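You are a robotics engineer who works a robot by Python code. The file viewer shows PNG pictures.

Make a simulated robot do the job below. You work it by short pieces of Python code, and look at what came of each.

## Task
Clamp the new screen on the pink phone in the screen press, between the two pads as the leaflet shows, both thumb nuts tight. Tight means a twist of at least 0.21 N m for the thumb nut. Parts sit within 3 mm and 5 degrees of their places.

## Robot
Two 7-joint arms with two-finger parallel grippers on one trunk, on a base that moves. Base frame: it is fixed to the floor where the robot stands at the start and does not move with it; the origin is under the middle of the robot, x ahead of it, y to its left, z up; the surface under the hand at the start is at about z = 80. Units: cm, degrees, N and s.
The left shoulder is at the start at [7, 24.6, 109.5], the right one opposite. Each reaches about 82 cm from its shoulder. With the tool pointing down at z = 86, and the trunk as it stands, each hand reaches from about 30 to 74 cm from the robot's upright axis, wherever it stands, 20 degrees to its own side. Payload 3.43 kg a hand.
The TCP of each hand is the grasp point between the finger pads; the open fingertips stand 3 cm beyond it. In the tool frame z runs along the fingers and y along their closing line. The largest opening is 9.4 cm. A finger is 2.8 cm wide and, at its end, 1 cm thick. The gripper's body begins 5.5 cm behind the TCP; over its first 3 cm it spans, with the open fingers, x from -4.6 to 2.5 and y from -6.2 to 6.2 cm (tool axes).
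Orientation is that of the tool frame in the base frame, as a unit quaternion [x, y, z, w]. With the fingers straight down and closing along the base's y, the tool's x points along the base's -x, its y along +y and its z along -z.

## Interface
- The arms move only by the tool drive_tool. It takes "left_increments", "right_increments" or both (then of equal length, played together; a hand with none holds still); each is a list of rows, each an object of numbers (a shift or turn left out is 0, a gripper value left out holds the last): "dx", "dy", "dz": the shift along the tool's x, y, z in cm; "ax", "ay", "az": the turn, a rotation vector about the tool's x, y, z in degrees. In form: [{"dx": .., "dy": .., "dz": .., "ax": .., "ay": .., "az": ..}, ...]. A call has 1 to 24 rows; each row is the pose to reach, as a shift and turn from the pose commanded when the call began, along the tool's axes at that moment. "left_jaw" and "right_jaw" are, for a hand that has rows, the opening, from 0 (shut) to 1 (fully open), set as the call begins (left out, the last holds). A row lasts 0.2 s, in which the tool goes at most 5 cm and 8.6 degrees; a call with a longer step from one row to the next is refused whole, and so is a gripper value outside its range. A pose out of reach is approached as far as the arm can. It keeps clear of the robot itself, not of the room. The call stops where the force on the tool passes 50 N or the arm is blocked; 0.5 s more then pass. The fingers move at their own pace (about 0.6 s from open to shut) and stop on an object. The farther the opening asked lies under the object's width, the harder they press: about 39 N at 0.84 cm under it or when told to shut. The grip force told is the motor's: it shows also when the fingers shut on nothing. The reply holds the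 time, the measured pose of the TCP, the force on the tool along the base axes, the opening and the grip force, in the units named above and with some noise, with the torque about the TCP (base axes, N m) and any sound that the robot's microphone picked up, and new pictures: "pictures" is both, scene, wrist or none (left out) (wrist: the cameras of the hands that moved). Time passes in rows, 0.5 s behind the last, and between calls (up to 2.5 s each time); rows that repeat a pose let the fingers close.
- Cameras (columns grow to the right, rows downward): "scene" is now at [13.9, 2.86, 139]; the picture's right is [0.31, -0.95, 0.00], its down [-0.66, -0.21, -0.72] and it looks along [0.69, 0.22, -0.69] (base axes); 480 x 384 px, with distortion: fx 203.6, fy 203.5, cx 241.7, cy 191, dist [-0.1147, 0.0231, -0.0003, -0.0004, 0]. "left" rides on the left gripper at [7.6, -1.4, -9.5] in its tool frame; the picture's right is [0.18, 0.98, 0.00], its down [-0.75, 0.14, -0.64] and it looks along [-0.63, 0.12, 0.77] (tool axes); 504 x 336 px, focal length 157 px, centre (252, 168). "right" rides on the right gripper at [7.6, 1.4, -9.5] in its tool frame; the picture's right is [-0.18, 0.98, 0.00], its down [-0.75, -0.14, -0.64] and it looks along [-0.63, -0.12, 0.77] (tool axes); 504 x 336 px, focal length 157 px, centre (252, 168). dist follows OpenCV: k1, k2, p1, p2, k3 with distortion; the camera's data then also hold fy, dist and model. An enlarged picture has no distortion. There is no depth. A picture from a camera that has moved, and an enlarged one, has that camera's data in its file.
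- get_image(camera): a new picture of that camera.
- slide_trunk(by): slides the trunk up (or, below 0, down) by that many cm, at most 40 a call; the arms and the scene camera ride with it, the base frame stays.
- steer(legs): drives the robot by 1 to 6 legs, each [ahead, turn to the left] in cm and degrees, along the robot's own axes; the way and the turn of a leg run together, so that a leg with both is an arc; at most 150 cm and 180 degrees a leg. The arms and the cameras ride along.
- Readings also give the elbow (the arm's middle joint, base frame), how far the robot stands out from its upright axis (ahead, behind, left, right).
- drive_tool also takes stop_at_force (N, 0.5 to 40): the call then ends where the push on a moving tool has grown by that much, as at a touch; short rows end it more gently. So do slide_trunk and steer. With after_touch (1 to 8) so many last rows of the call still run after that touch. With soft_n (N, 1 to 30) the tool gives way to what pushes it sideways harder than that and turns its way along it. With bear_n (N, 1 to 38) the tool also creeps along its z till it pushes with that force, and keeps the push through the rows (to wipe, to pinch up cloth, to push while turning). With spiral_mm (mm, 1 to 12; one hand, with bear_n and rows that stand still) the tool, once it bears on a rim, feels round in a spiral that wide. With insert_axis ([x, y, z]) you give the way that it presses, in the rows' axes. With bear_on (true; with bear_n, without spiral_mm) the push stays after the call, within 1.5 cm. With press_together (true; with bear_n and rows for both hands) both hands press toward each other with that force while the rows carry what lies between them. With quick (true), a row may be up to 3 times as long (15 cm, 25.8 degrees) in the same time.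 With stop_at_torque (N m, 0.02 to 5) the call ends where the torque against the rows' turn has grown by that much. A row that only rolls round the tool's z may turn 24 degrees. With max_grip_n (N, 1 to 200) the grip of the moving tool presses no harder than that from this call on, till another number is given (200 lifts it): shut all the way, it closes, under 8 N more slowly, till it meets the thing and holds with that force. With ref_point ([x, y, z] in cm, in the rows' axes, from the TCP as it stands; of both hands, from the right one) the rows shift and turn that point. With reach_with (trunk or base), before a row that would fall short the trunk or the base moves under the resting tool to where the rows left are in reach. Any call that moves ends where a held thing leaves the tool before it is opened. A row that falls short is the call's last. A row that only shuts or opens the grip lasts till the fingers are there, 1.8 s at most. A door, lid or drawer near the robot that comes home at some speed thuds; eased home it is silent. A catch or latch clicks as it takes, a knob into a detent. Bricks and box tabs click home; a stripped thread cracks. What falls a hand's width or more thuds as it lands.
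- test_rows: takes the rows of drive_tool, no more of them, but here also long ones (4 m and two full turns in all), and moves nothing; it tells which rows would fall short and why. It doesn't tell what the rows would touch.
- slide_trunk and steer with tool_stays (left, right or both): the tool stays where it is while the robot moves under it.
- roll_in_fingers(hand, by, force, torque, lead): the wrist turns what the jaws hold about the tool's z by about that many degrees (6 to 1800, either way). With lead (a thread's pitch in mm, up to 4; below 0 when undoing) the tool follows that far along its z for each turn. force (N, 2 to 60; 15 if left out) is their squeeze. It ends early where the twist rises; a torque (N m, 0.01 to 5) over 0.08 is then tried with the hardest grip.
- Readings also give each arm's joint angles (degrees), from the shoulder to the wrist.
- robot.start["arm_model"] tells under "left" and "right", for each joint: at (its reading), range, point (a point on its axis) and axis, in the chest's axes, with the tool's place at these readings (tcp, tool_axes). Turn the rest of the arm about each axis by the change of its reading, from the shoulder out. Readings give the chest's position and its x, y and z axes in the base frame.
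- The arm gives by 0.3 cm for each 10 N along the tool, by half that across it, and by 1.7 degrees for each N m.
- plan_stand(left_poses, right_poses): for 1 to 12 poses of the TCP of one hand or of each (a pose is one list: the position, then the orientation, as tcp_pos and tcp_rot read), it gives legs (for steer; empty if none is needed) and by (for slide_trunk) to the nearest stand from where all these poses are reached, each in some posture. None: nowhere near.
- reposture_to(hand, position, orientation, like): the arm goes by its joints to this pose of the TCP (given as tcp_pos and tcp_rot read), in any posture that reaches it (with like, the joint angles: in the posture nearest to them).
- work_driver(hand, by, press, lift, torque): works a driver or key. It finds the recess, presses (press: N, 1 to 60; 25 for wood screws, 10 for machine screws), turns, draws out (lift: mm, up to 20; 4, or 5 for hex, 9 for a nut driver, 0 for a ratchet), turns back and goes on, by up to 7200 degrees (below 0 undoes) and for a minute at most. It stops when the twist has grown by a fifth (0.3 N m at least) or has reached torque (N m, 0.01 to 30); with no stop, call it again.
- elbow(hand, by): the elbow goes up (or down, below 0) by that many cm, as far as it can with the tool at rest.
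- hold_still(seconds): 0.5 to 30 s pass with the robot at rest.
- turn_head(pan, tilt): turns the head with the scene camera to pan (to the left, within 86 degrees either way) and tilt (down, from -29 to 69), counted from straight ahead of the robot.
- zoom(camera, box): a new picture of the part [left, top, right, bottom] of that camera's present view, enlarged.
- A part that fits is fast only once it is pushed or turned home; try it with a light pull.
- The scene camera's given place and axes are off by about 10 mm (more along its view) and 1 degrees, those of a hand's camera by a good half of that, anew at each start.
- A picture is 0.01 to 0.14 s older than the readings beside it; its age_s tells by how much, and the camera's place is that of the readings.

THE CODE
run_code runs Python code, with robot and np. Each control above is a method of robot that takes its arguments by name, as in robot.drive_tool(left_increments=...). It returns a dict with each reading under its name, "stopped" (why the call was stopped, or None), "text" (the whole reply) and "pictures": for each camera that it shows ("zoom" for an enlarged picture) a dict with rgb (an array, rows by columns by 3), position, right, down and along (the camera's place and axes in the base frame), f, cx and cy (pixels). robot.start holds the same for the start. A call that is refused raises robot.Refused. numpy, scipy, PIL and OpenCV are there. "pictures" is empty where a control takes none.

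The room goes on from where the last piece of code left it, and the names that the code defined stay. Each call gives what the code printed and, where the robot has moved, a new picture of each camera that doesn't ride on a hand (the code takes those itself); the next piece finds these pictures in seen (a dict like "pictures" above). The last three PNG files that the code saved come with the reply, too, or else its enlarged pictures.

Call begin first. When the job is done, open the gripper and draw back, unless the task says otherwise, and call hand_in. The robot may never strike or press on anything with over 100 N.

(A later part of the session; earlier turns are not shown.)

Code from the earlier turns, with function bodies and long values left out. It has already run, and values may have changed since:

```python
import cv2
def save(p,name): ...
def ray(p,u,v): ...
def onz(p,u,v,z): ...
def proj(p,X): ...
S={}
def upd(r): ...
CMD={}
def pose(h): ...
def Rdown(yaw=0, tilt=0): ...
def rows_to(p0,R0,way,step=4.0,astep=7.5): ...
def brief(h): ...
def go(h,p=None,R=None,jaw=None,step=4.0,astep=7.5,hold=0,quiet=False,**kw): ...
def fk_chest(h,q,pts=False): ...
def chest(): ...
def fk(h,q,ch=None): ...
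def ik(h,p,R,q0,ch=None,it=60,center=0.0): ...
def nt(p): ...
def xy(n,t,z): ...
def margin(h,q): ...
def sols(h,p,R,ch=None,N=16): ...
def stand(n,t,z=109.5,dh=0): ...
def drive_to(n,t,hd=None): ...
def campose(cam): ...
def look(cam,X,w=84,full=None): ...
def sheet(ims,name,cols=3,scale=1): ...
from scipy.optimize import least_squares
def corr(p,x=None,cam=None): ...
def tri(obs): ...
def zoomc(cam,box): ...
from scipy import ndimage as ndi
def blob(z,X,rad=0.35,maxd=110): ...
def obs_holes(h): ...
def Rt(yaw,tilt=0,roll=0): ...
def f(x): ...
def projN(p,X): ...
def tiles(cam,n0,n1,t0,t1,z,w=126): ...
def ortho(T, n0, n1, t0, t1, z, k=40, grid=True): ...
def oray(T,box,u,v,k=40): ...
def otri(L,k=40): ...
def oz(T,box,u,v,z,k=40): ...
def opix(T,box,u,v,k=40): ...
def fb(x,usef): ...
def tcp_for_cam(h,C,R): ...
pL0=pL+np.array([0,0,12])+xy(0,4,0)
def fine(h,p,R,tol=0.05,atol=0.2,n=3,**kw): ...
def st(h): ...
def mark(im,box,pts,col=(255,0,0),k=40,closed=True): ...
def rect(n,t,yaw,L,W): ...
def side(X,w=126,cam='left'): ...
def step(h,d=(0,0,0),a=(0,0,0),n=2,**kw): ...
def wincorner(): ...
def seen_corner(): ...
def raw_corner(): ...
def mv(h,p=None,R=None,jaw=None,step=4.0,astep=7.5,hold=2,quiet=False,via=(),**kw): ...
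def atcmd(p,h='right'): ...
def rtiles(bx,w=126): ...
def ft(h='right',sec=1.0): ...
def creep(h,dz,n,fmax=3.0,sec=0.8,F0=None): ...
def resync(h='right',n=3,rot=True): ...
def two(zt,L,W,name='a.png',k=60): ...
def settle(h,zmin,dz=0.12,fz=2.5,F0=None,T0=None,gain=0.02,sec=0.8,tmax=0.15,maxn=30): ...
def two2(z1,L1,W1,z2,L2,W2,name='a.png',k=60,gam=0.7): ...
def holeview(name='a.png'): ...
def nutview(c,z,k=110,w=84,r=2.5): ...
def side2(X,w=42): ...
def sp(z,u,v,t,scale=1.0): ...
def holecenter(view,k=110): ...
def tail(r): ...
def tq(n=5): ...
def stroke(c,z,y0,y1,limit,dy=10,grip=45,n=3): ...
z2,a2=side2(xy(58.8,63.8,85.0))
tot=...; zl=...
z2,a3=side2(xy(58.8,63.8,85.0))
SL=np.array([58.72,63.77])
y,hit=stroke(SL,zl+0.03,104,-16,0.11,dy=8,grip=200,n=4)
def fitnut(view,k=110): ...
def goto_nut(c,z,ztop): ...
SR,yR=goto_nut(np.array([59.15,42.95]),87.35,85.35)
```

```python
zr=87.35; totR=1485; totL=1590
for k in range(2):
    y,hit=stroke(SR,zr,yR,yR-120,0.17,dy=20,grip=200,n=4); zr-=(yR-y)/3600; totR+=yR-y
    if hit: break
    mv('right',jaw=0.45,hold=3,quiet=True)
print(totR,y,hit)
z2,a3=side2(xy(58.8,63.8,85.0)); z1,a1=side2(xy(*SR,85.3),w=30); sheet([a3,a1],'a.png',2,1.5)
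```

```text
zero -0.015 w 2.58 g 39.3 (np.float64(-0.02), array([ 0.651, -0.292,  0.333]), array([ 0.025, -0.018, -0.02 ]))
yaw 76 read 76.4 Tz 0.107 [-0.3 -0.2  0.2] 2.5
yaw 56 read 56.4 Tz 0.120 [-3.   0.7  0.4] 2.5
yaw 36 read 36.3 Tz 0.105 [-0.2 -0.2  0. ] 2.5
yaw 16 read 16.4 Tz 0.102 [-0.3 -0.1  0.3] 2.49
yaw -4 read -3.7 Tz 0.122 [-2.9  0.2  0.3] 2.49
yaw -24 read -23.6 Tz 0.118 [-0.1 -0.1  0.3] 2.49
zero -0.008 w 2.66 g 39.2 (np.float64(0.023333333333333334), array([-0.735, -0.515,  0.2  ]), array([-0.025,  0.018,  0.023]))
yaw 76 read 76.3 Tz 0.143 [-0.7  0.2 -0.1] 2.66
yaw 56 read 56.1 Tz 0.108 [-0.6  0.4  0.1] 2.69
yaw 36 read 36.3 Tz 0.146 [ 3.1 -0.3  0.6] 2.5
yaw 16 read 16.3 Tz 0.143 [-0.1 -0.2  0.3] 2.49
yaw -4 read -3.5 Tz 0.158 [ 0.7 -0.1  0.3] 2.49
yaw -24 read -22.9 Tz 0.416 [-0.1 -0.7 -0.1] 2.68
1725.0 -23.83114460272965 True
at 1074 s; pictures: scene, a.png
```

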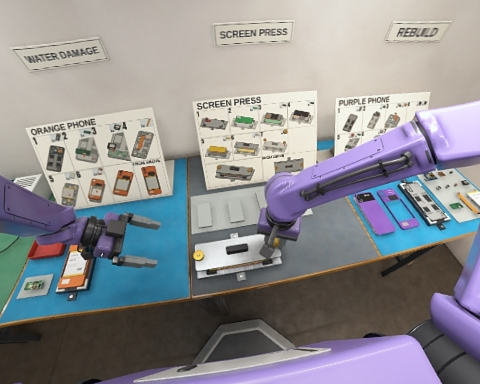

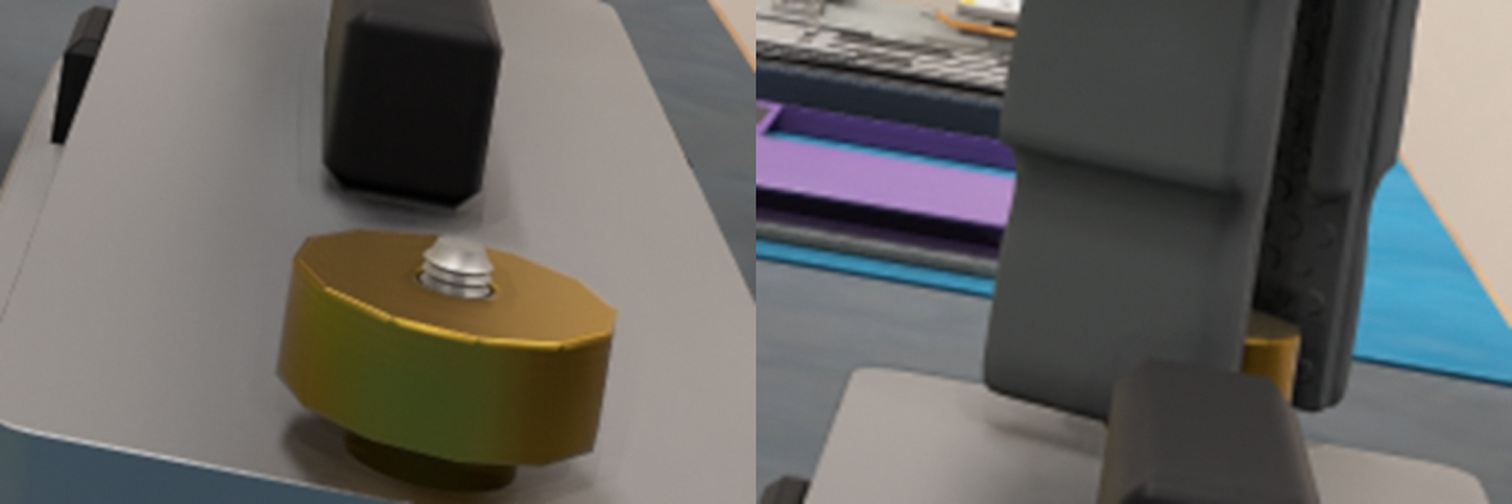

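```python
print(tq(6)); r=upd(robot.hold_still(seconds=0.5)); tail(r)
mv('right',jaw=0.45,hold=3,quiet=True)
SL,yL=goto_nut(np.array([58.75,63.72]),87.3,85.3)
```

```text
(np.float64(0.39666666666666667), array([-0.017, -0.586,  0.017]), array([0.022, 0.01 , 0.397]))
['clock: 1077.9']
first [58.833 63.747 21.24   1.363] 0.002920366220930846
0 [58.872 63.657 21.097  1.37 ] 0.0030788556558252714
90 [58.78  63.912 21.981  1.377] 0.004408274778657386
right ntz [58.841 63.648 87.13 ] ypr [89.875  0.     0.   ] F [-1.0, 0.5, -0.8] T [0.01, -0.01, 0.0] w 4.3 g 0.1 
centre [58.739 63.698] flat yaw 111.53920586938202
at 1089 s; pictures: scene, a.png
```

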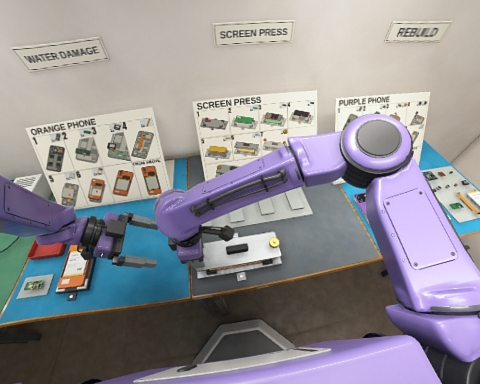

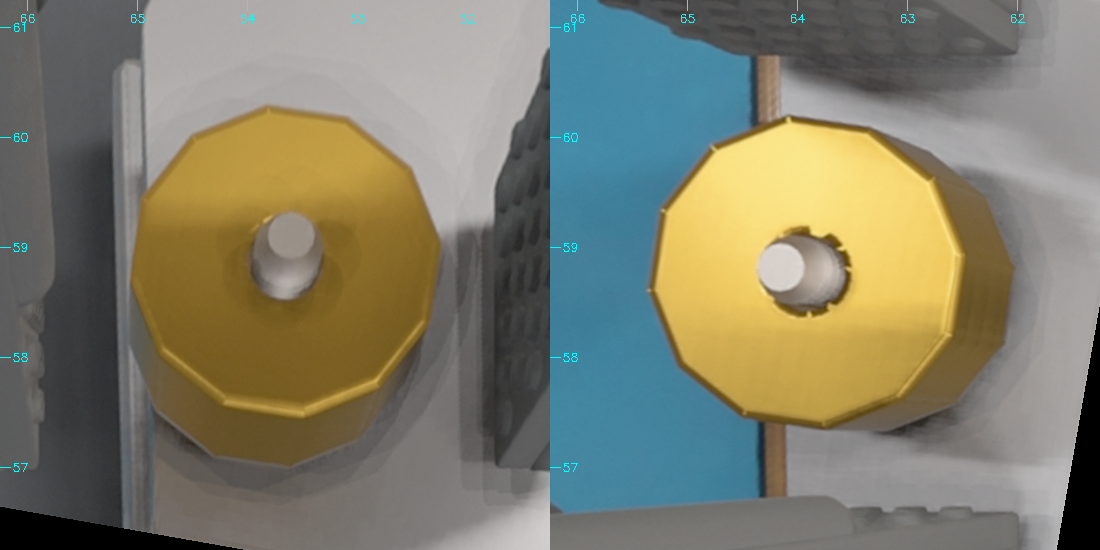

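```python
zl=87.38
y,hit=stroke(SL,zl,yL,yL-120,0.28,dy=3,grip=200,n=1); totL+=yL-y; print(totL,y,hit); print(tq(6))
```

```text
zero 0.008 w 2.7 g 38.9 (np.float64(-0.01), array([-0.586, -0.274,  0.933]), array([-0.007,  0.015, -0.01 ]))
yaw 109 read 108.8 Tz 0.162 [-0.4  0.7 -0.5] 2.7
yaw 106 read 106.0 Tz 0.142 [-0.6  1.   0.8] 2.69
yaw 103 read 102.8 Tz 0.082 [-0.6 -0.1  0.1] 2.66
yaw 100 read 99.8 Tz 0.112 [ 0.1 -0.7 -0.2] 2.63
yaw 97 read 96.9 Tz 0.062 [-0.1  0.8  0. ] 2.63
yaw 94 read 93.5 Tz -0.008 [-0.5 -0.5  0.1] 2.61
yaw 91 read 90.6 Tz -0.078 [-0.4  0.1  0.3] 2.55
yaw 88 read 88.0 Tz 0.092 [-0.2 -0.1  0.7] 2.49
yaw 85 read 85.0 Tz 0.122 [-0.1 -0.5  0. ] 2.48
yaw 82 read 81.7 Tz 0.152 [ 0.  -0.2  0. ] 2.48
yaw 79 read 79.0 Tz 0.132 [1.2 2.7 1. ] 2.48
yaw 76 read 76.0 Tz 0.202 [0.3 3.8 0.2] 2.48
yaw 73 read 73.9 Tz 0.592 [ 0.5 -0.8  0.7] 2.52
1629.0 72.53920586938202 True
(np.float64(0.5750000000000001), array([-0.181, -0.248,  0.317]), array([-0.027,  0.013,  0.575]))
at 1114 s; pictures: scene
```

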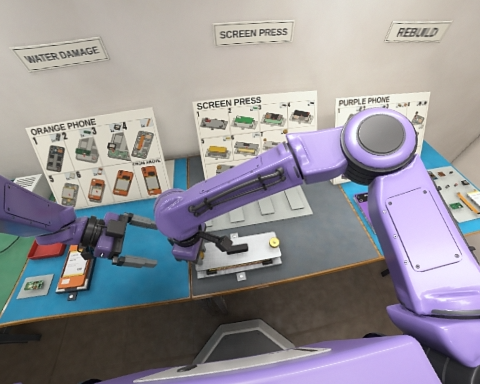

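```python
r=mv('right',R=Rt(y+1.3),hold=1,quiet=True); tail(r); print(tq(3))
r=mv('right',jaw=0.45,hold=3,quiet=True); tail(r)
vL=nutview(SL,85.25); xL,e=fitnut(vL); print('left nut',xL,e)
SR,yR=goto_nut(np.array([59.15,42.95]),87.35,85.25)
y,hit=stroke(SR,87.35,yR-15,yR-15-40,0.27,dy=1,grip=200,n=2); print(y,hit); print(tq(6))
```

```text
['clock: 1114.5', "right joints allow a turn about the tool's z of: [140.0, -250.0]"]
(np.float64(0.09000000000000001), array([-0.519, -0.122,  0.1  ]), array([0.002, 0.021, 0.09 ]))
['clock: 1117.1', "right joints allow a turn about the tool's z of: [140.0, -250.0]"]
left nut [58.855 63.911  8.958  1.375] 0.00591323944329595
first [59.185 42.859 30.512  1.362] 0.003712897018908996
0 [59.237 42.893 30.417  1.36 ] 0.004117542635498612
90 [59.193 43.164 30.353  1.362] 0.0036339748279722423
right ntz [59.171 42.885 87.24 ] ypr [90.376  0.143 -0.179] F [1.0, 0.6, 0.1] T [-0.02, 0.0, 0.01] w 4.23 g 0.1 
centre [59.136 42.95 ] flat yaw 90.38503355190403
zero 0.003 w 2.59 g 39.2 (np.float64(0.02333333333333333), array([0.019, 0.21 , 0.3  ]), array([-0.034, -0.032,  0.023]))
yaw 74 read 75.3 Tz 0.512 [-0.5 -0.6  0.2] 2.59
74.38503355190403 True
(np.float64(0.4916666666666667), array([ 0.042, -0.47 ,  0.083]), array([-0.004,  0.023,  0.492]))
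at 1139 s; pictures: scene, a.png
```

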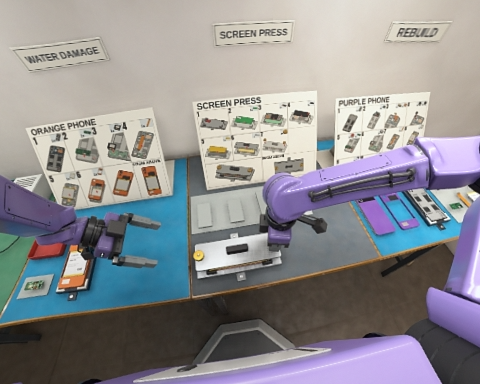

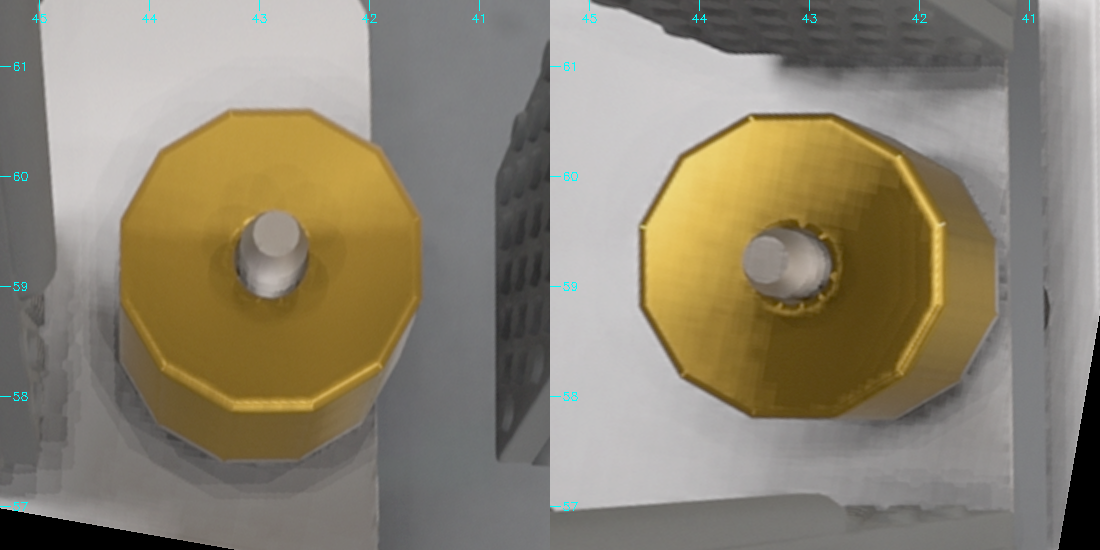

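```python
r=mv('right',R=Rt(y+0.85),hold=1,quiet=True); tail(r); print(tq(3))
r=mv('right',jaw=0.55,hold=3,quiet=True); tail(r)
v=nutview(SR,85.25); print('right nut',fitnut(v))
mv('right',xy(*SR,93),step=1.5,quiet=True)
mv('right',xy(61,53.3,96),Rt(0,-5),jaw=1,step=3,hold=3)
BPz=(51,67,39,68,83.9); TF=tiles('right',*BPz,w=100); im=ortho(TF,*BPz,k=45); save((255*(im/255.)**0.8).astype(np.uint8),'a.png')
mv('right',xy(62,28,102),Rt(0),step=3)
b=zoomc('scene',[190,218,290,298]); sheet([b],'b.png',1,2.2)
c=side(xy(59,62,83.3),w=84); sheet([c],'c.png',1,2)
```

```text
['clock: 1140.0', "right joints allow a turn about the tool's z of: [230.0, -210.0]"]
(np.float64(0.06333333333333334), array([0.092, 0.193, 0.267]), array([0.002, 0.004, 0.063]))
['clock: 1142.6', "right joints allow a turn about the tool's z of: [230.0, -210.0]"]
right nut (array([59.195, 43.06 ,  0.248,  1.357]), np.float64(0.00279033166262828))
right ntz [60.998 53.266 95.96 ] ypr [-0.261  4.595 -0.196] F [1.1, 0.7, -0.3] T [-0.01, 0.0, -0.01] w 9.34 g 0.1 
right ntz [ 62.177  28.008 102.07 ] ypr [-0.012 -0.04  -0.342] F [-0.2, 0.1, 0.1] T [0.0, -0.02, -0.01] w 9.34 g 0.1
at 1150 s; pictures: scene, a.png, b.png, c.png
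```

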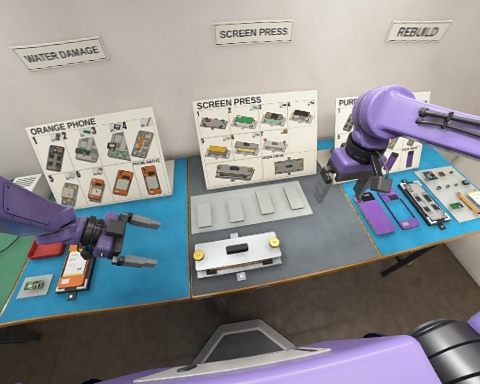

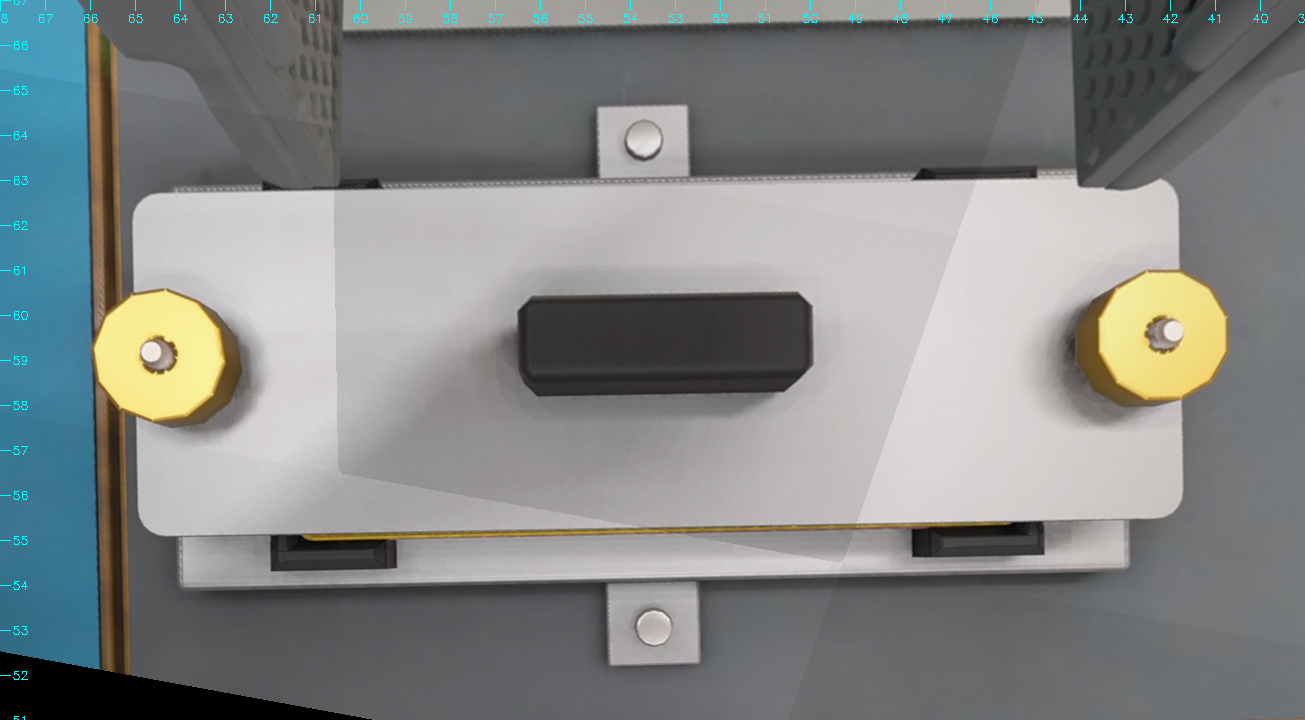

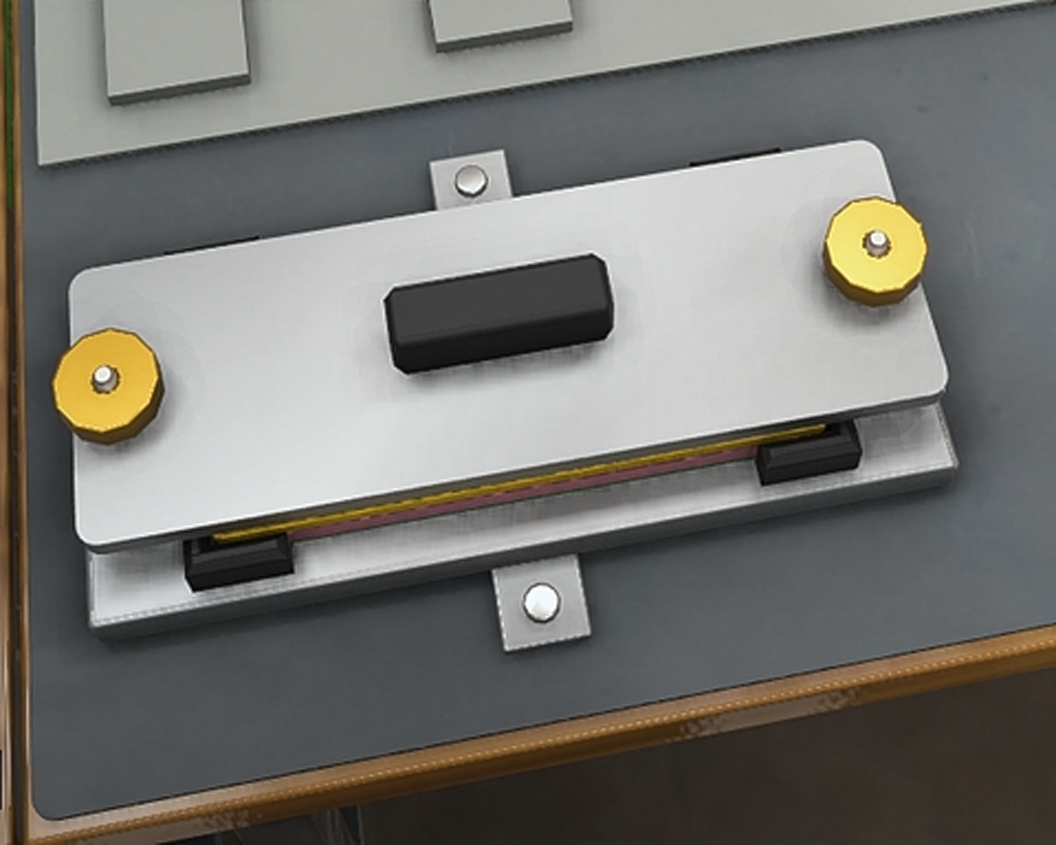

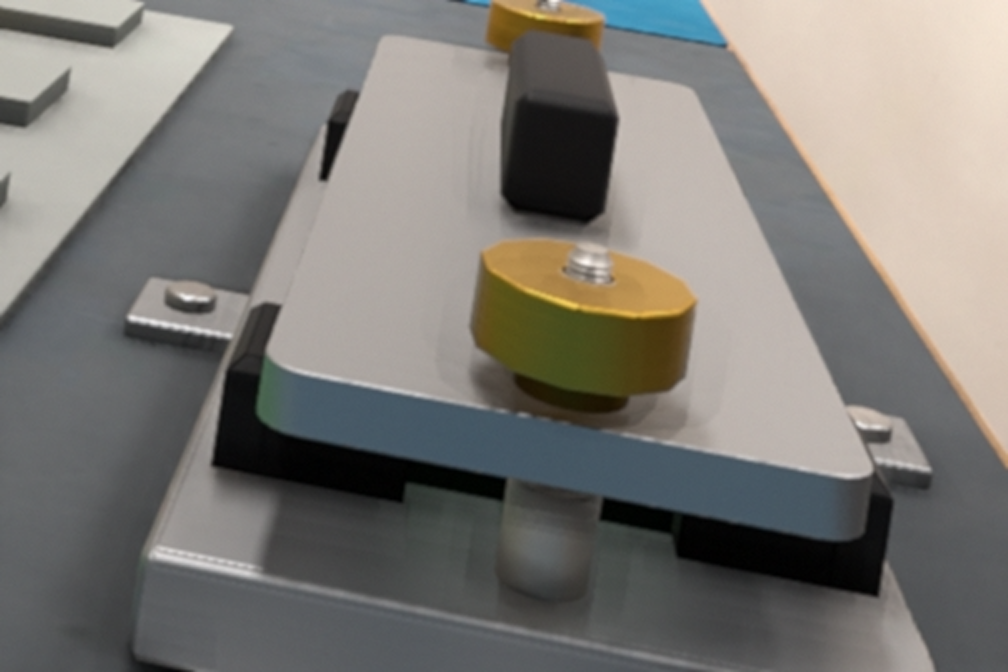

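```python
Rv=Rt(55,35); pv=tcp_for_cam('right',xy(46,38,96),Rv); print(nt(pv))
p0,R0=CMD['right']; tr=robot.test_rows(right_increments=rows_to(p0,R0,[(pv,Rv)]))['text']; print(tr)
if 'every row is in reach' in tr:
    mv('right',pv,Rv,step=3)
    z=look('right',xy(55.2,52,82.4),w=130); sheet([z['rgb'][::-1,::-1]],'a.png',1,2.2)
mv('right',xy(62,28,106),Rt(0),step=3)
go('left',pL0+xy(0,4,2),Rt(-90,40))
r=upd(robot.turn_head(pan=-8,tilt=48))
```

```text
[53.843 46.76  92.577]
right hand would fall short: row 5, 6, 7, 8, 9 (row 5: joint 4 at its end (1 is at the shoulder); short by 0.8 cm and 2.0 degrees; the last pose is in reach with the trunk moved by 15.0 cm; with reach_with the robot looks for a place from which the rows are in reach)
right ntz [ 62.107  28.002 105.92 ] ypr [-0.012 -0.153 -0.328] F [-0.2, -0.2, 0.0] T [0.01, -0.04, -0.01] w 9.34 g 0.1 
left p [ 79.02  67.72 105.71] ypr [-103.079  -40.057   -0.159] F [0.4, -0.2, -0.1] T [-0.01, 0.03, -0.02] w 9.4 g 0.1 stop None
at 1153 s; pictures: scene
```

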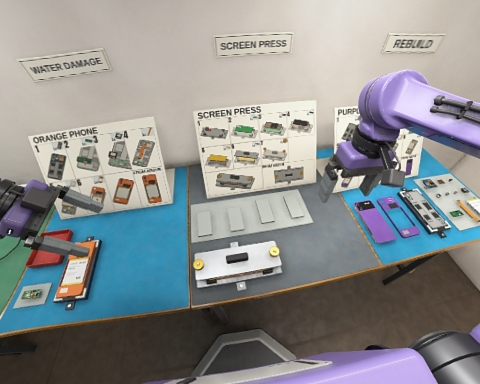

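```python
r=upd(robot.steer(legs=[[-35,0]])); print(r['stopped'],nt(chest()[0]))
r=upd(robot.slide_trunk(by=-12)); print(r['stopped'])
r=upd(robot.turn_head(pan=-3,tilt=35)); s_=dict(r['pictures']['scene'],cam='scene')
z=look('scene',xy(57,53.3,83),w=76,full=s_); sheet([z],'a.png',1,2.4)
print(S['left_gripper_width'],S['right_gripper_width'],nt(pose('left')[0]),nt(pose('right')[0]))
```

```text
None [-12.893  56.766 109.31 ]
None
9.4 9.34 [26.296 84.425 93.71 ] [26.95  28.518 93.9  ]
at 1159 s; pictures: scene, a.png
```

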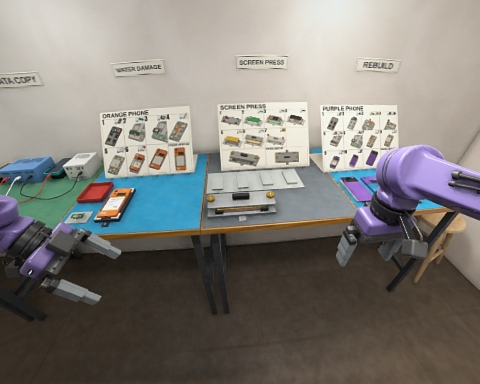

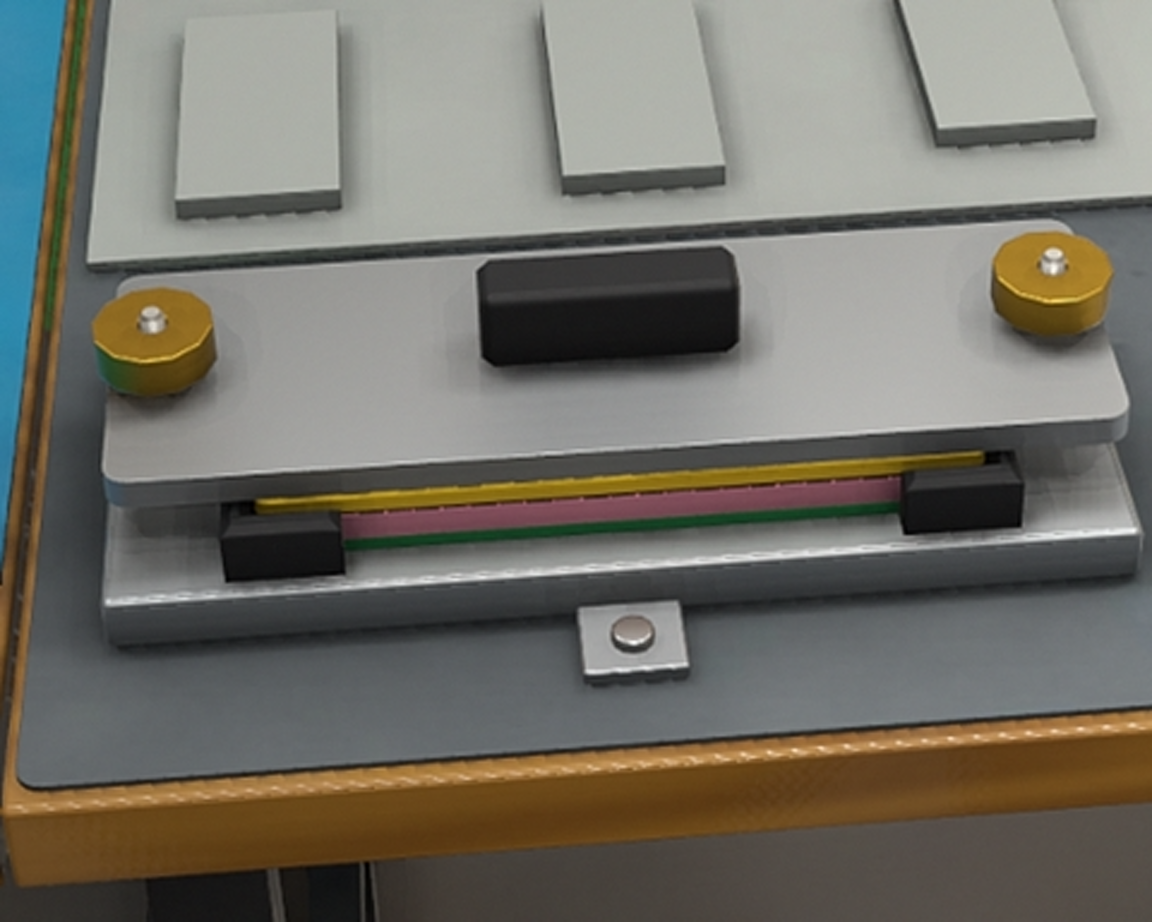

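Request:
hand_in()

```text
Handed in.
```

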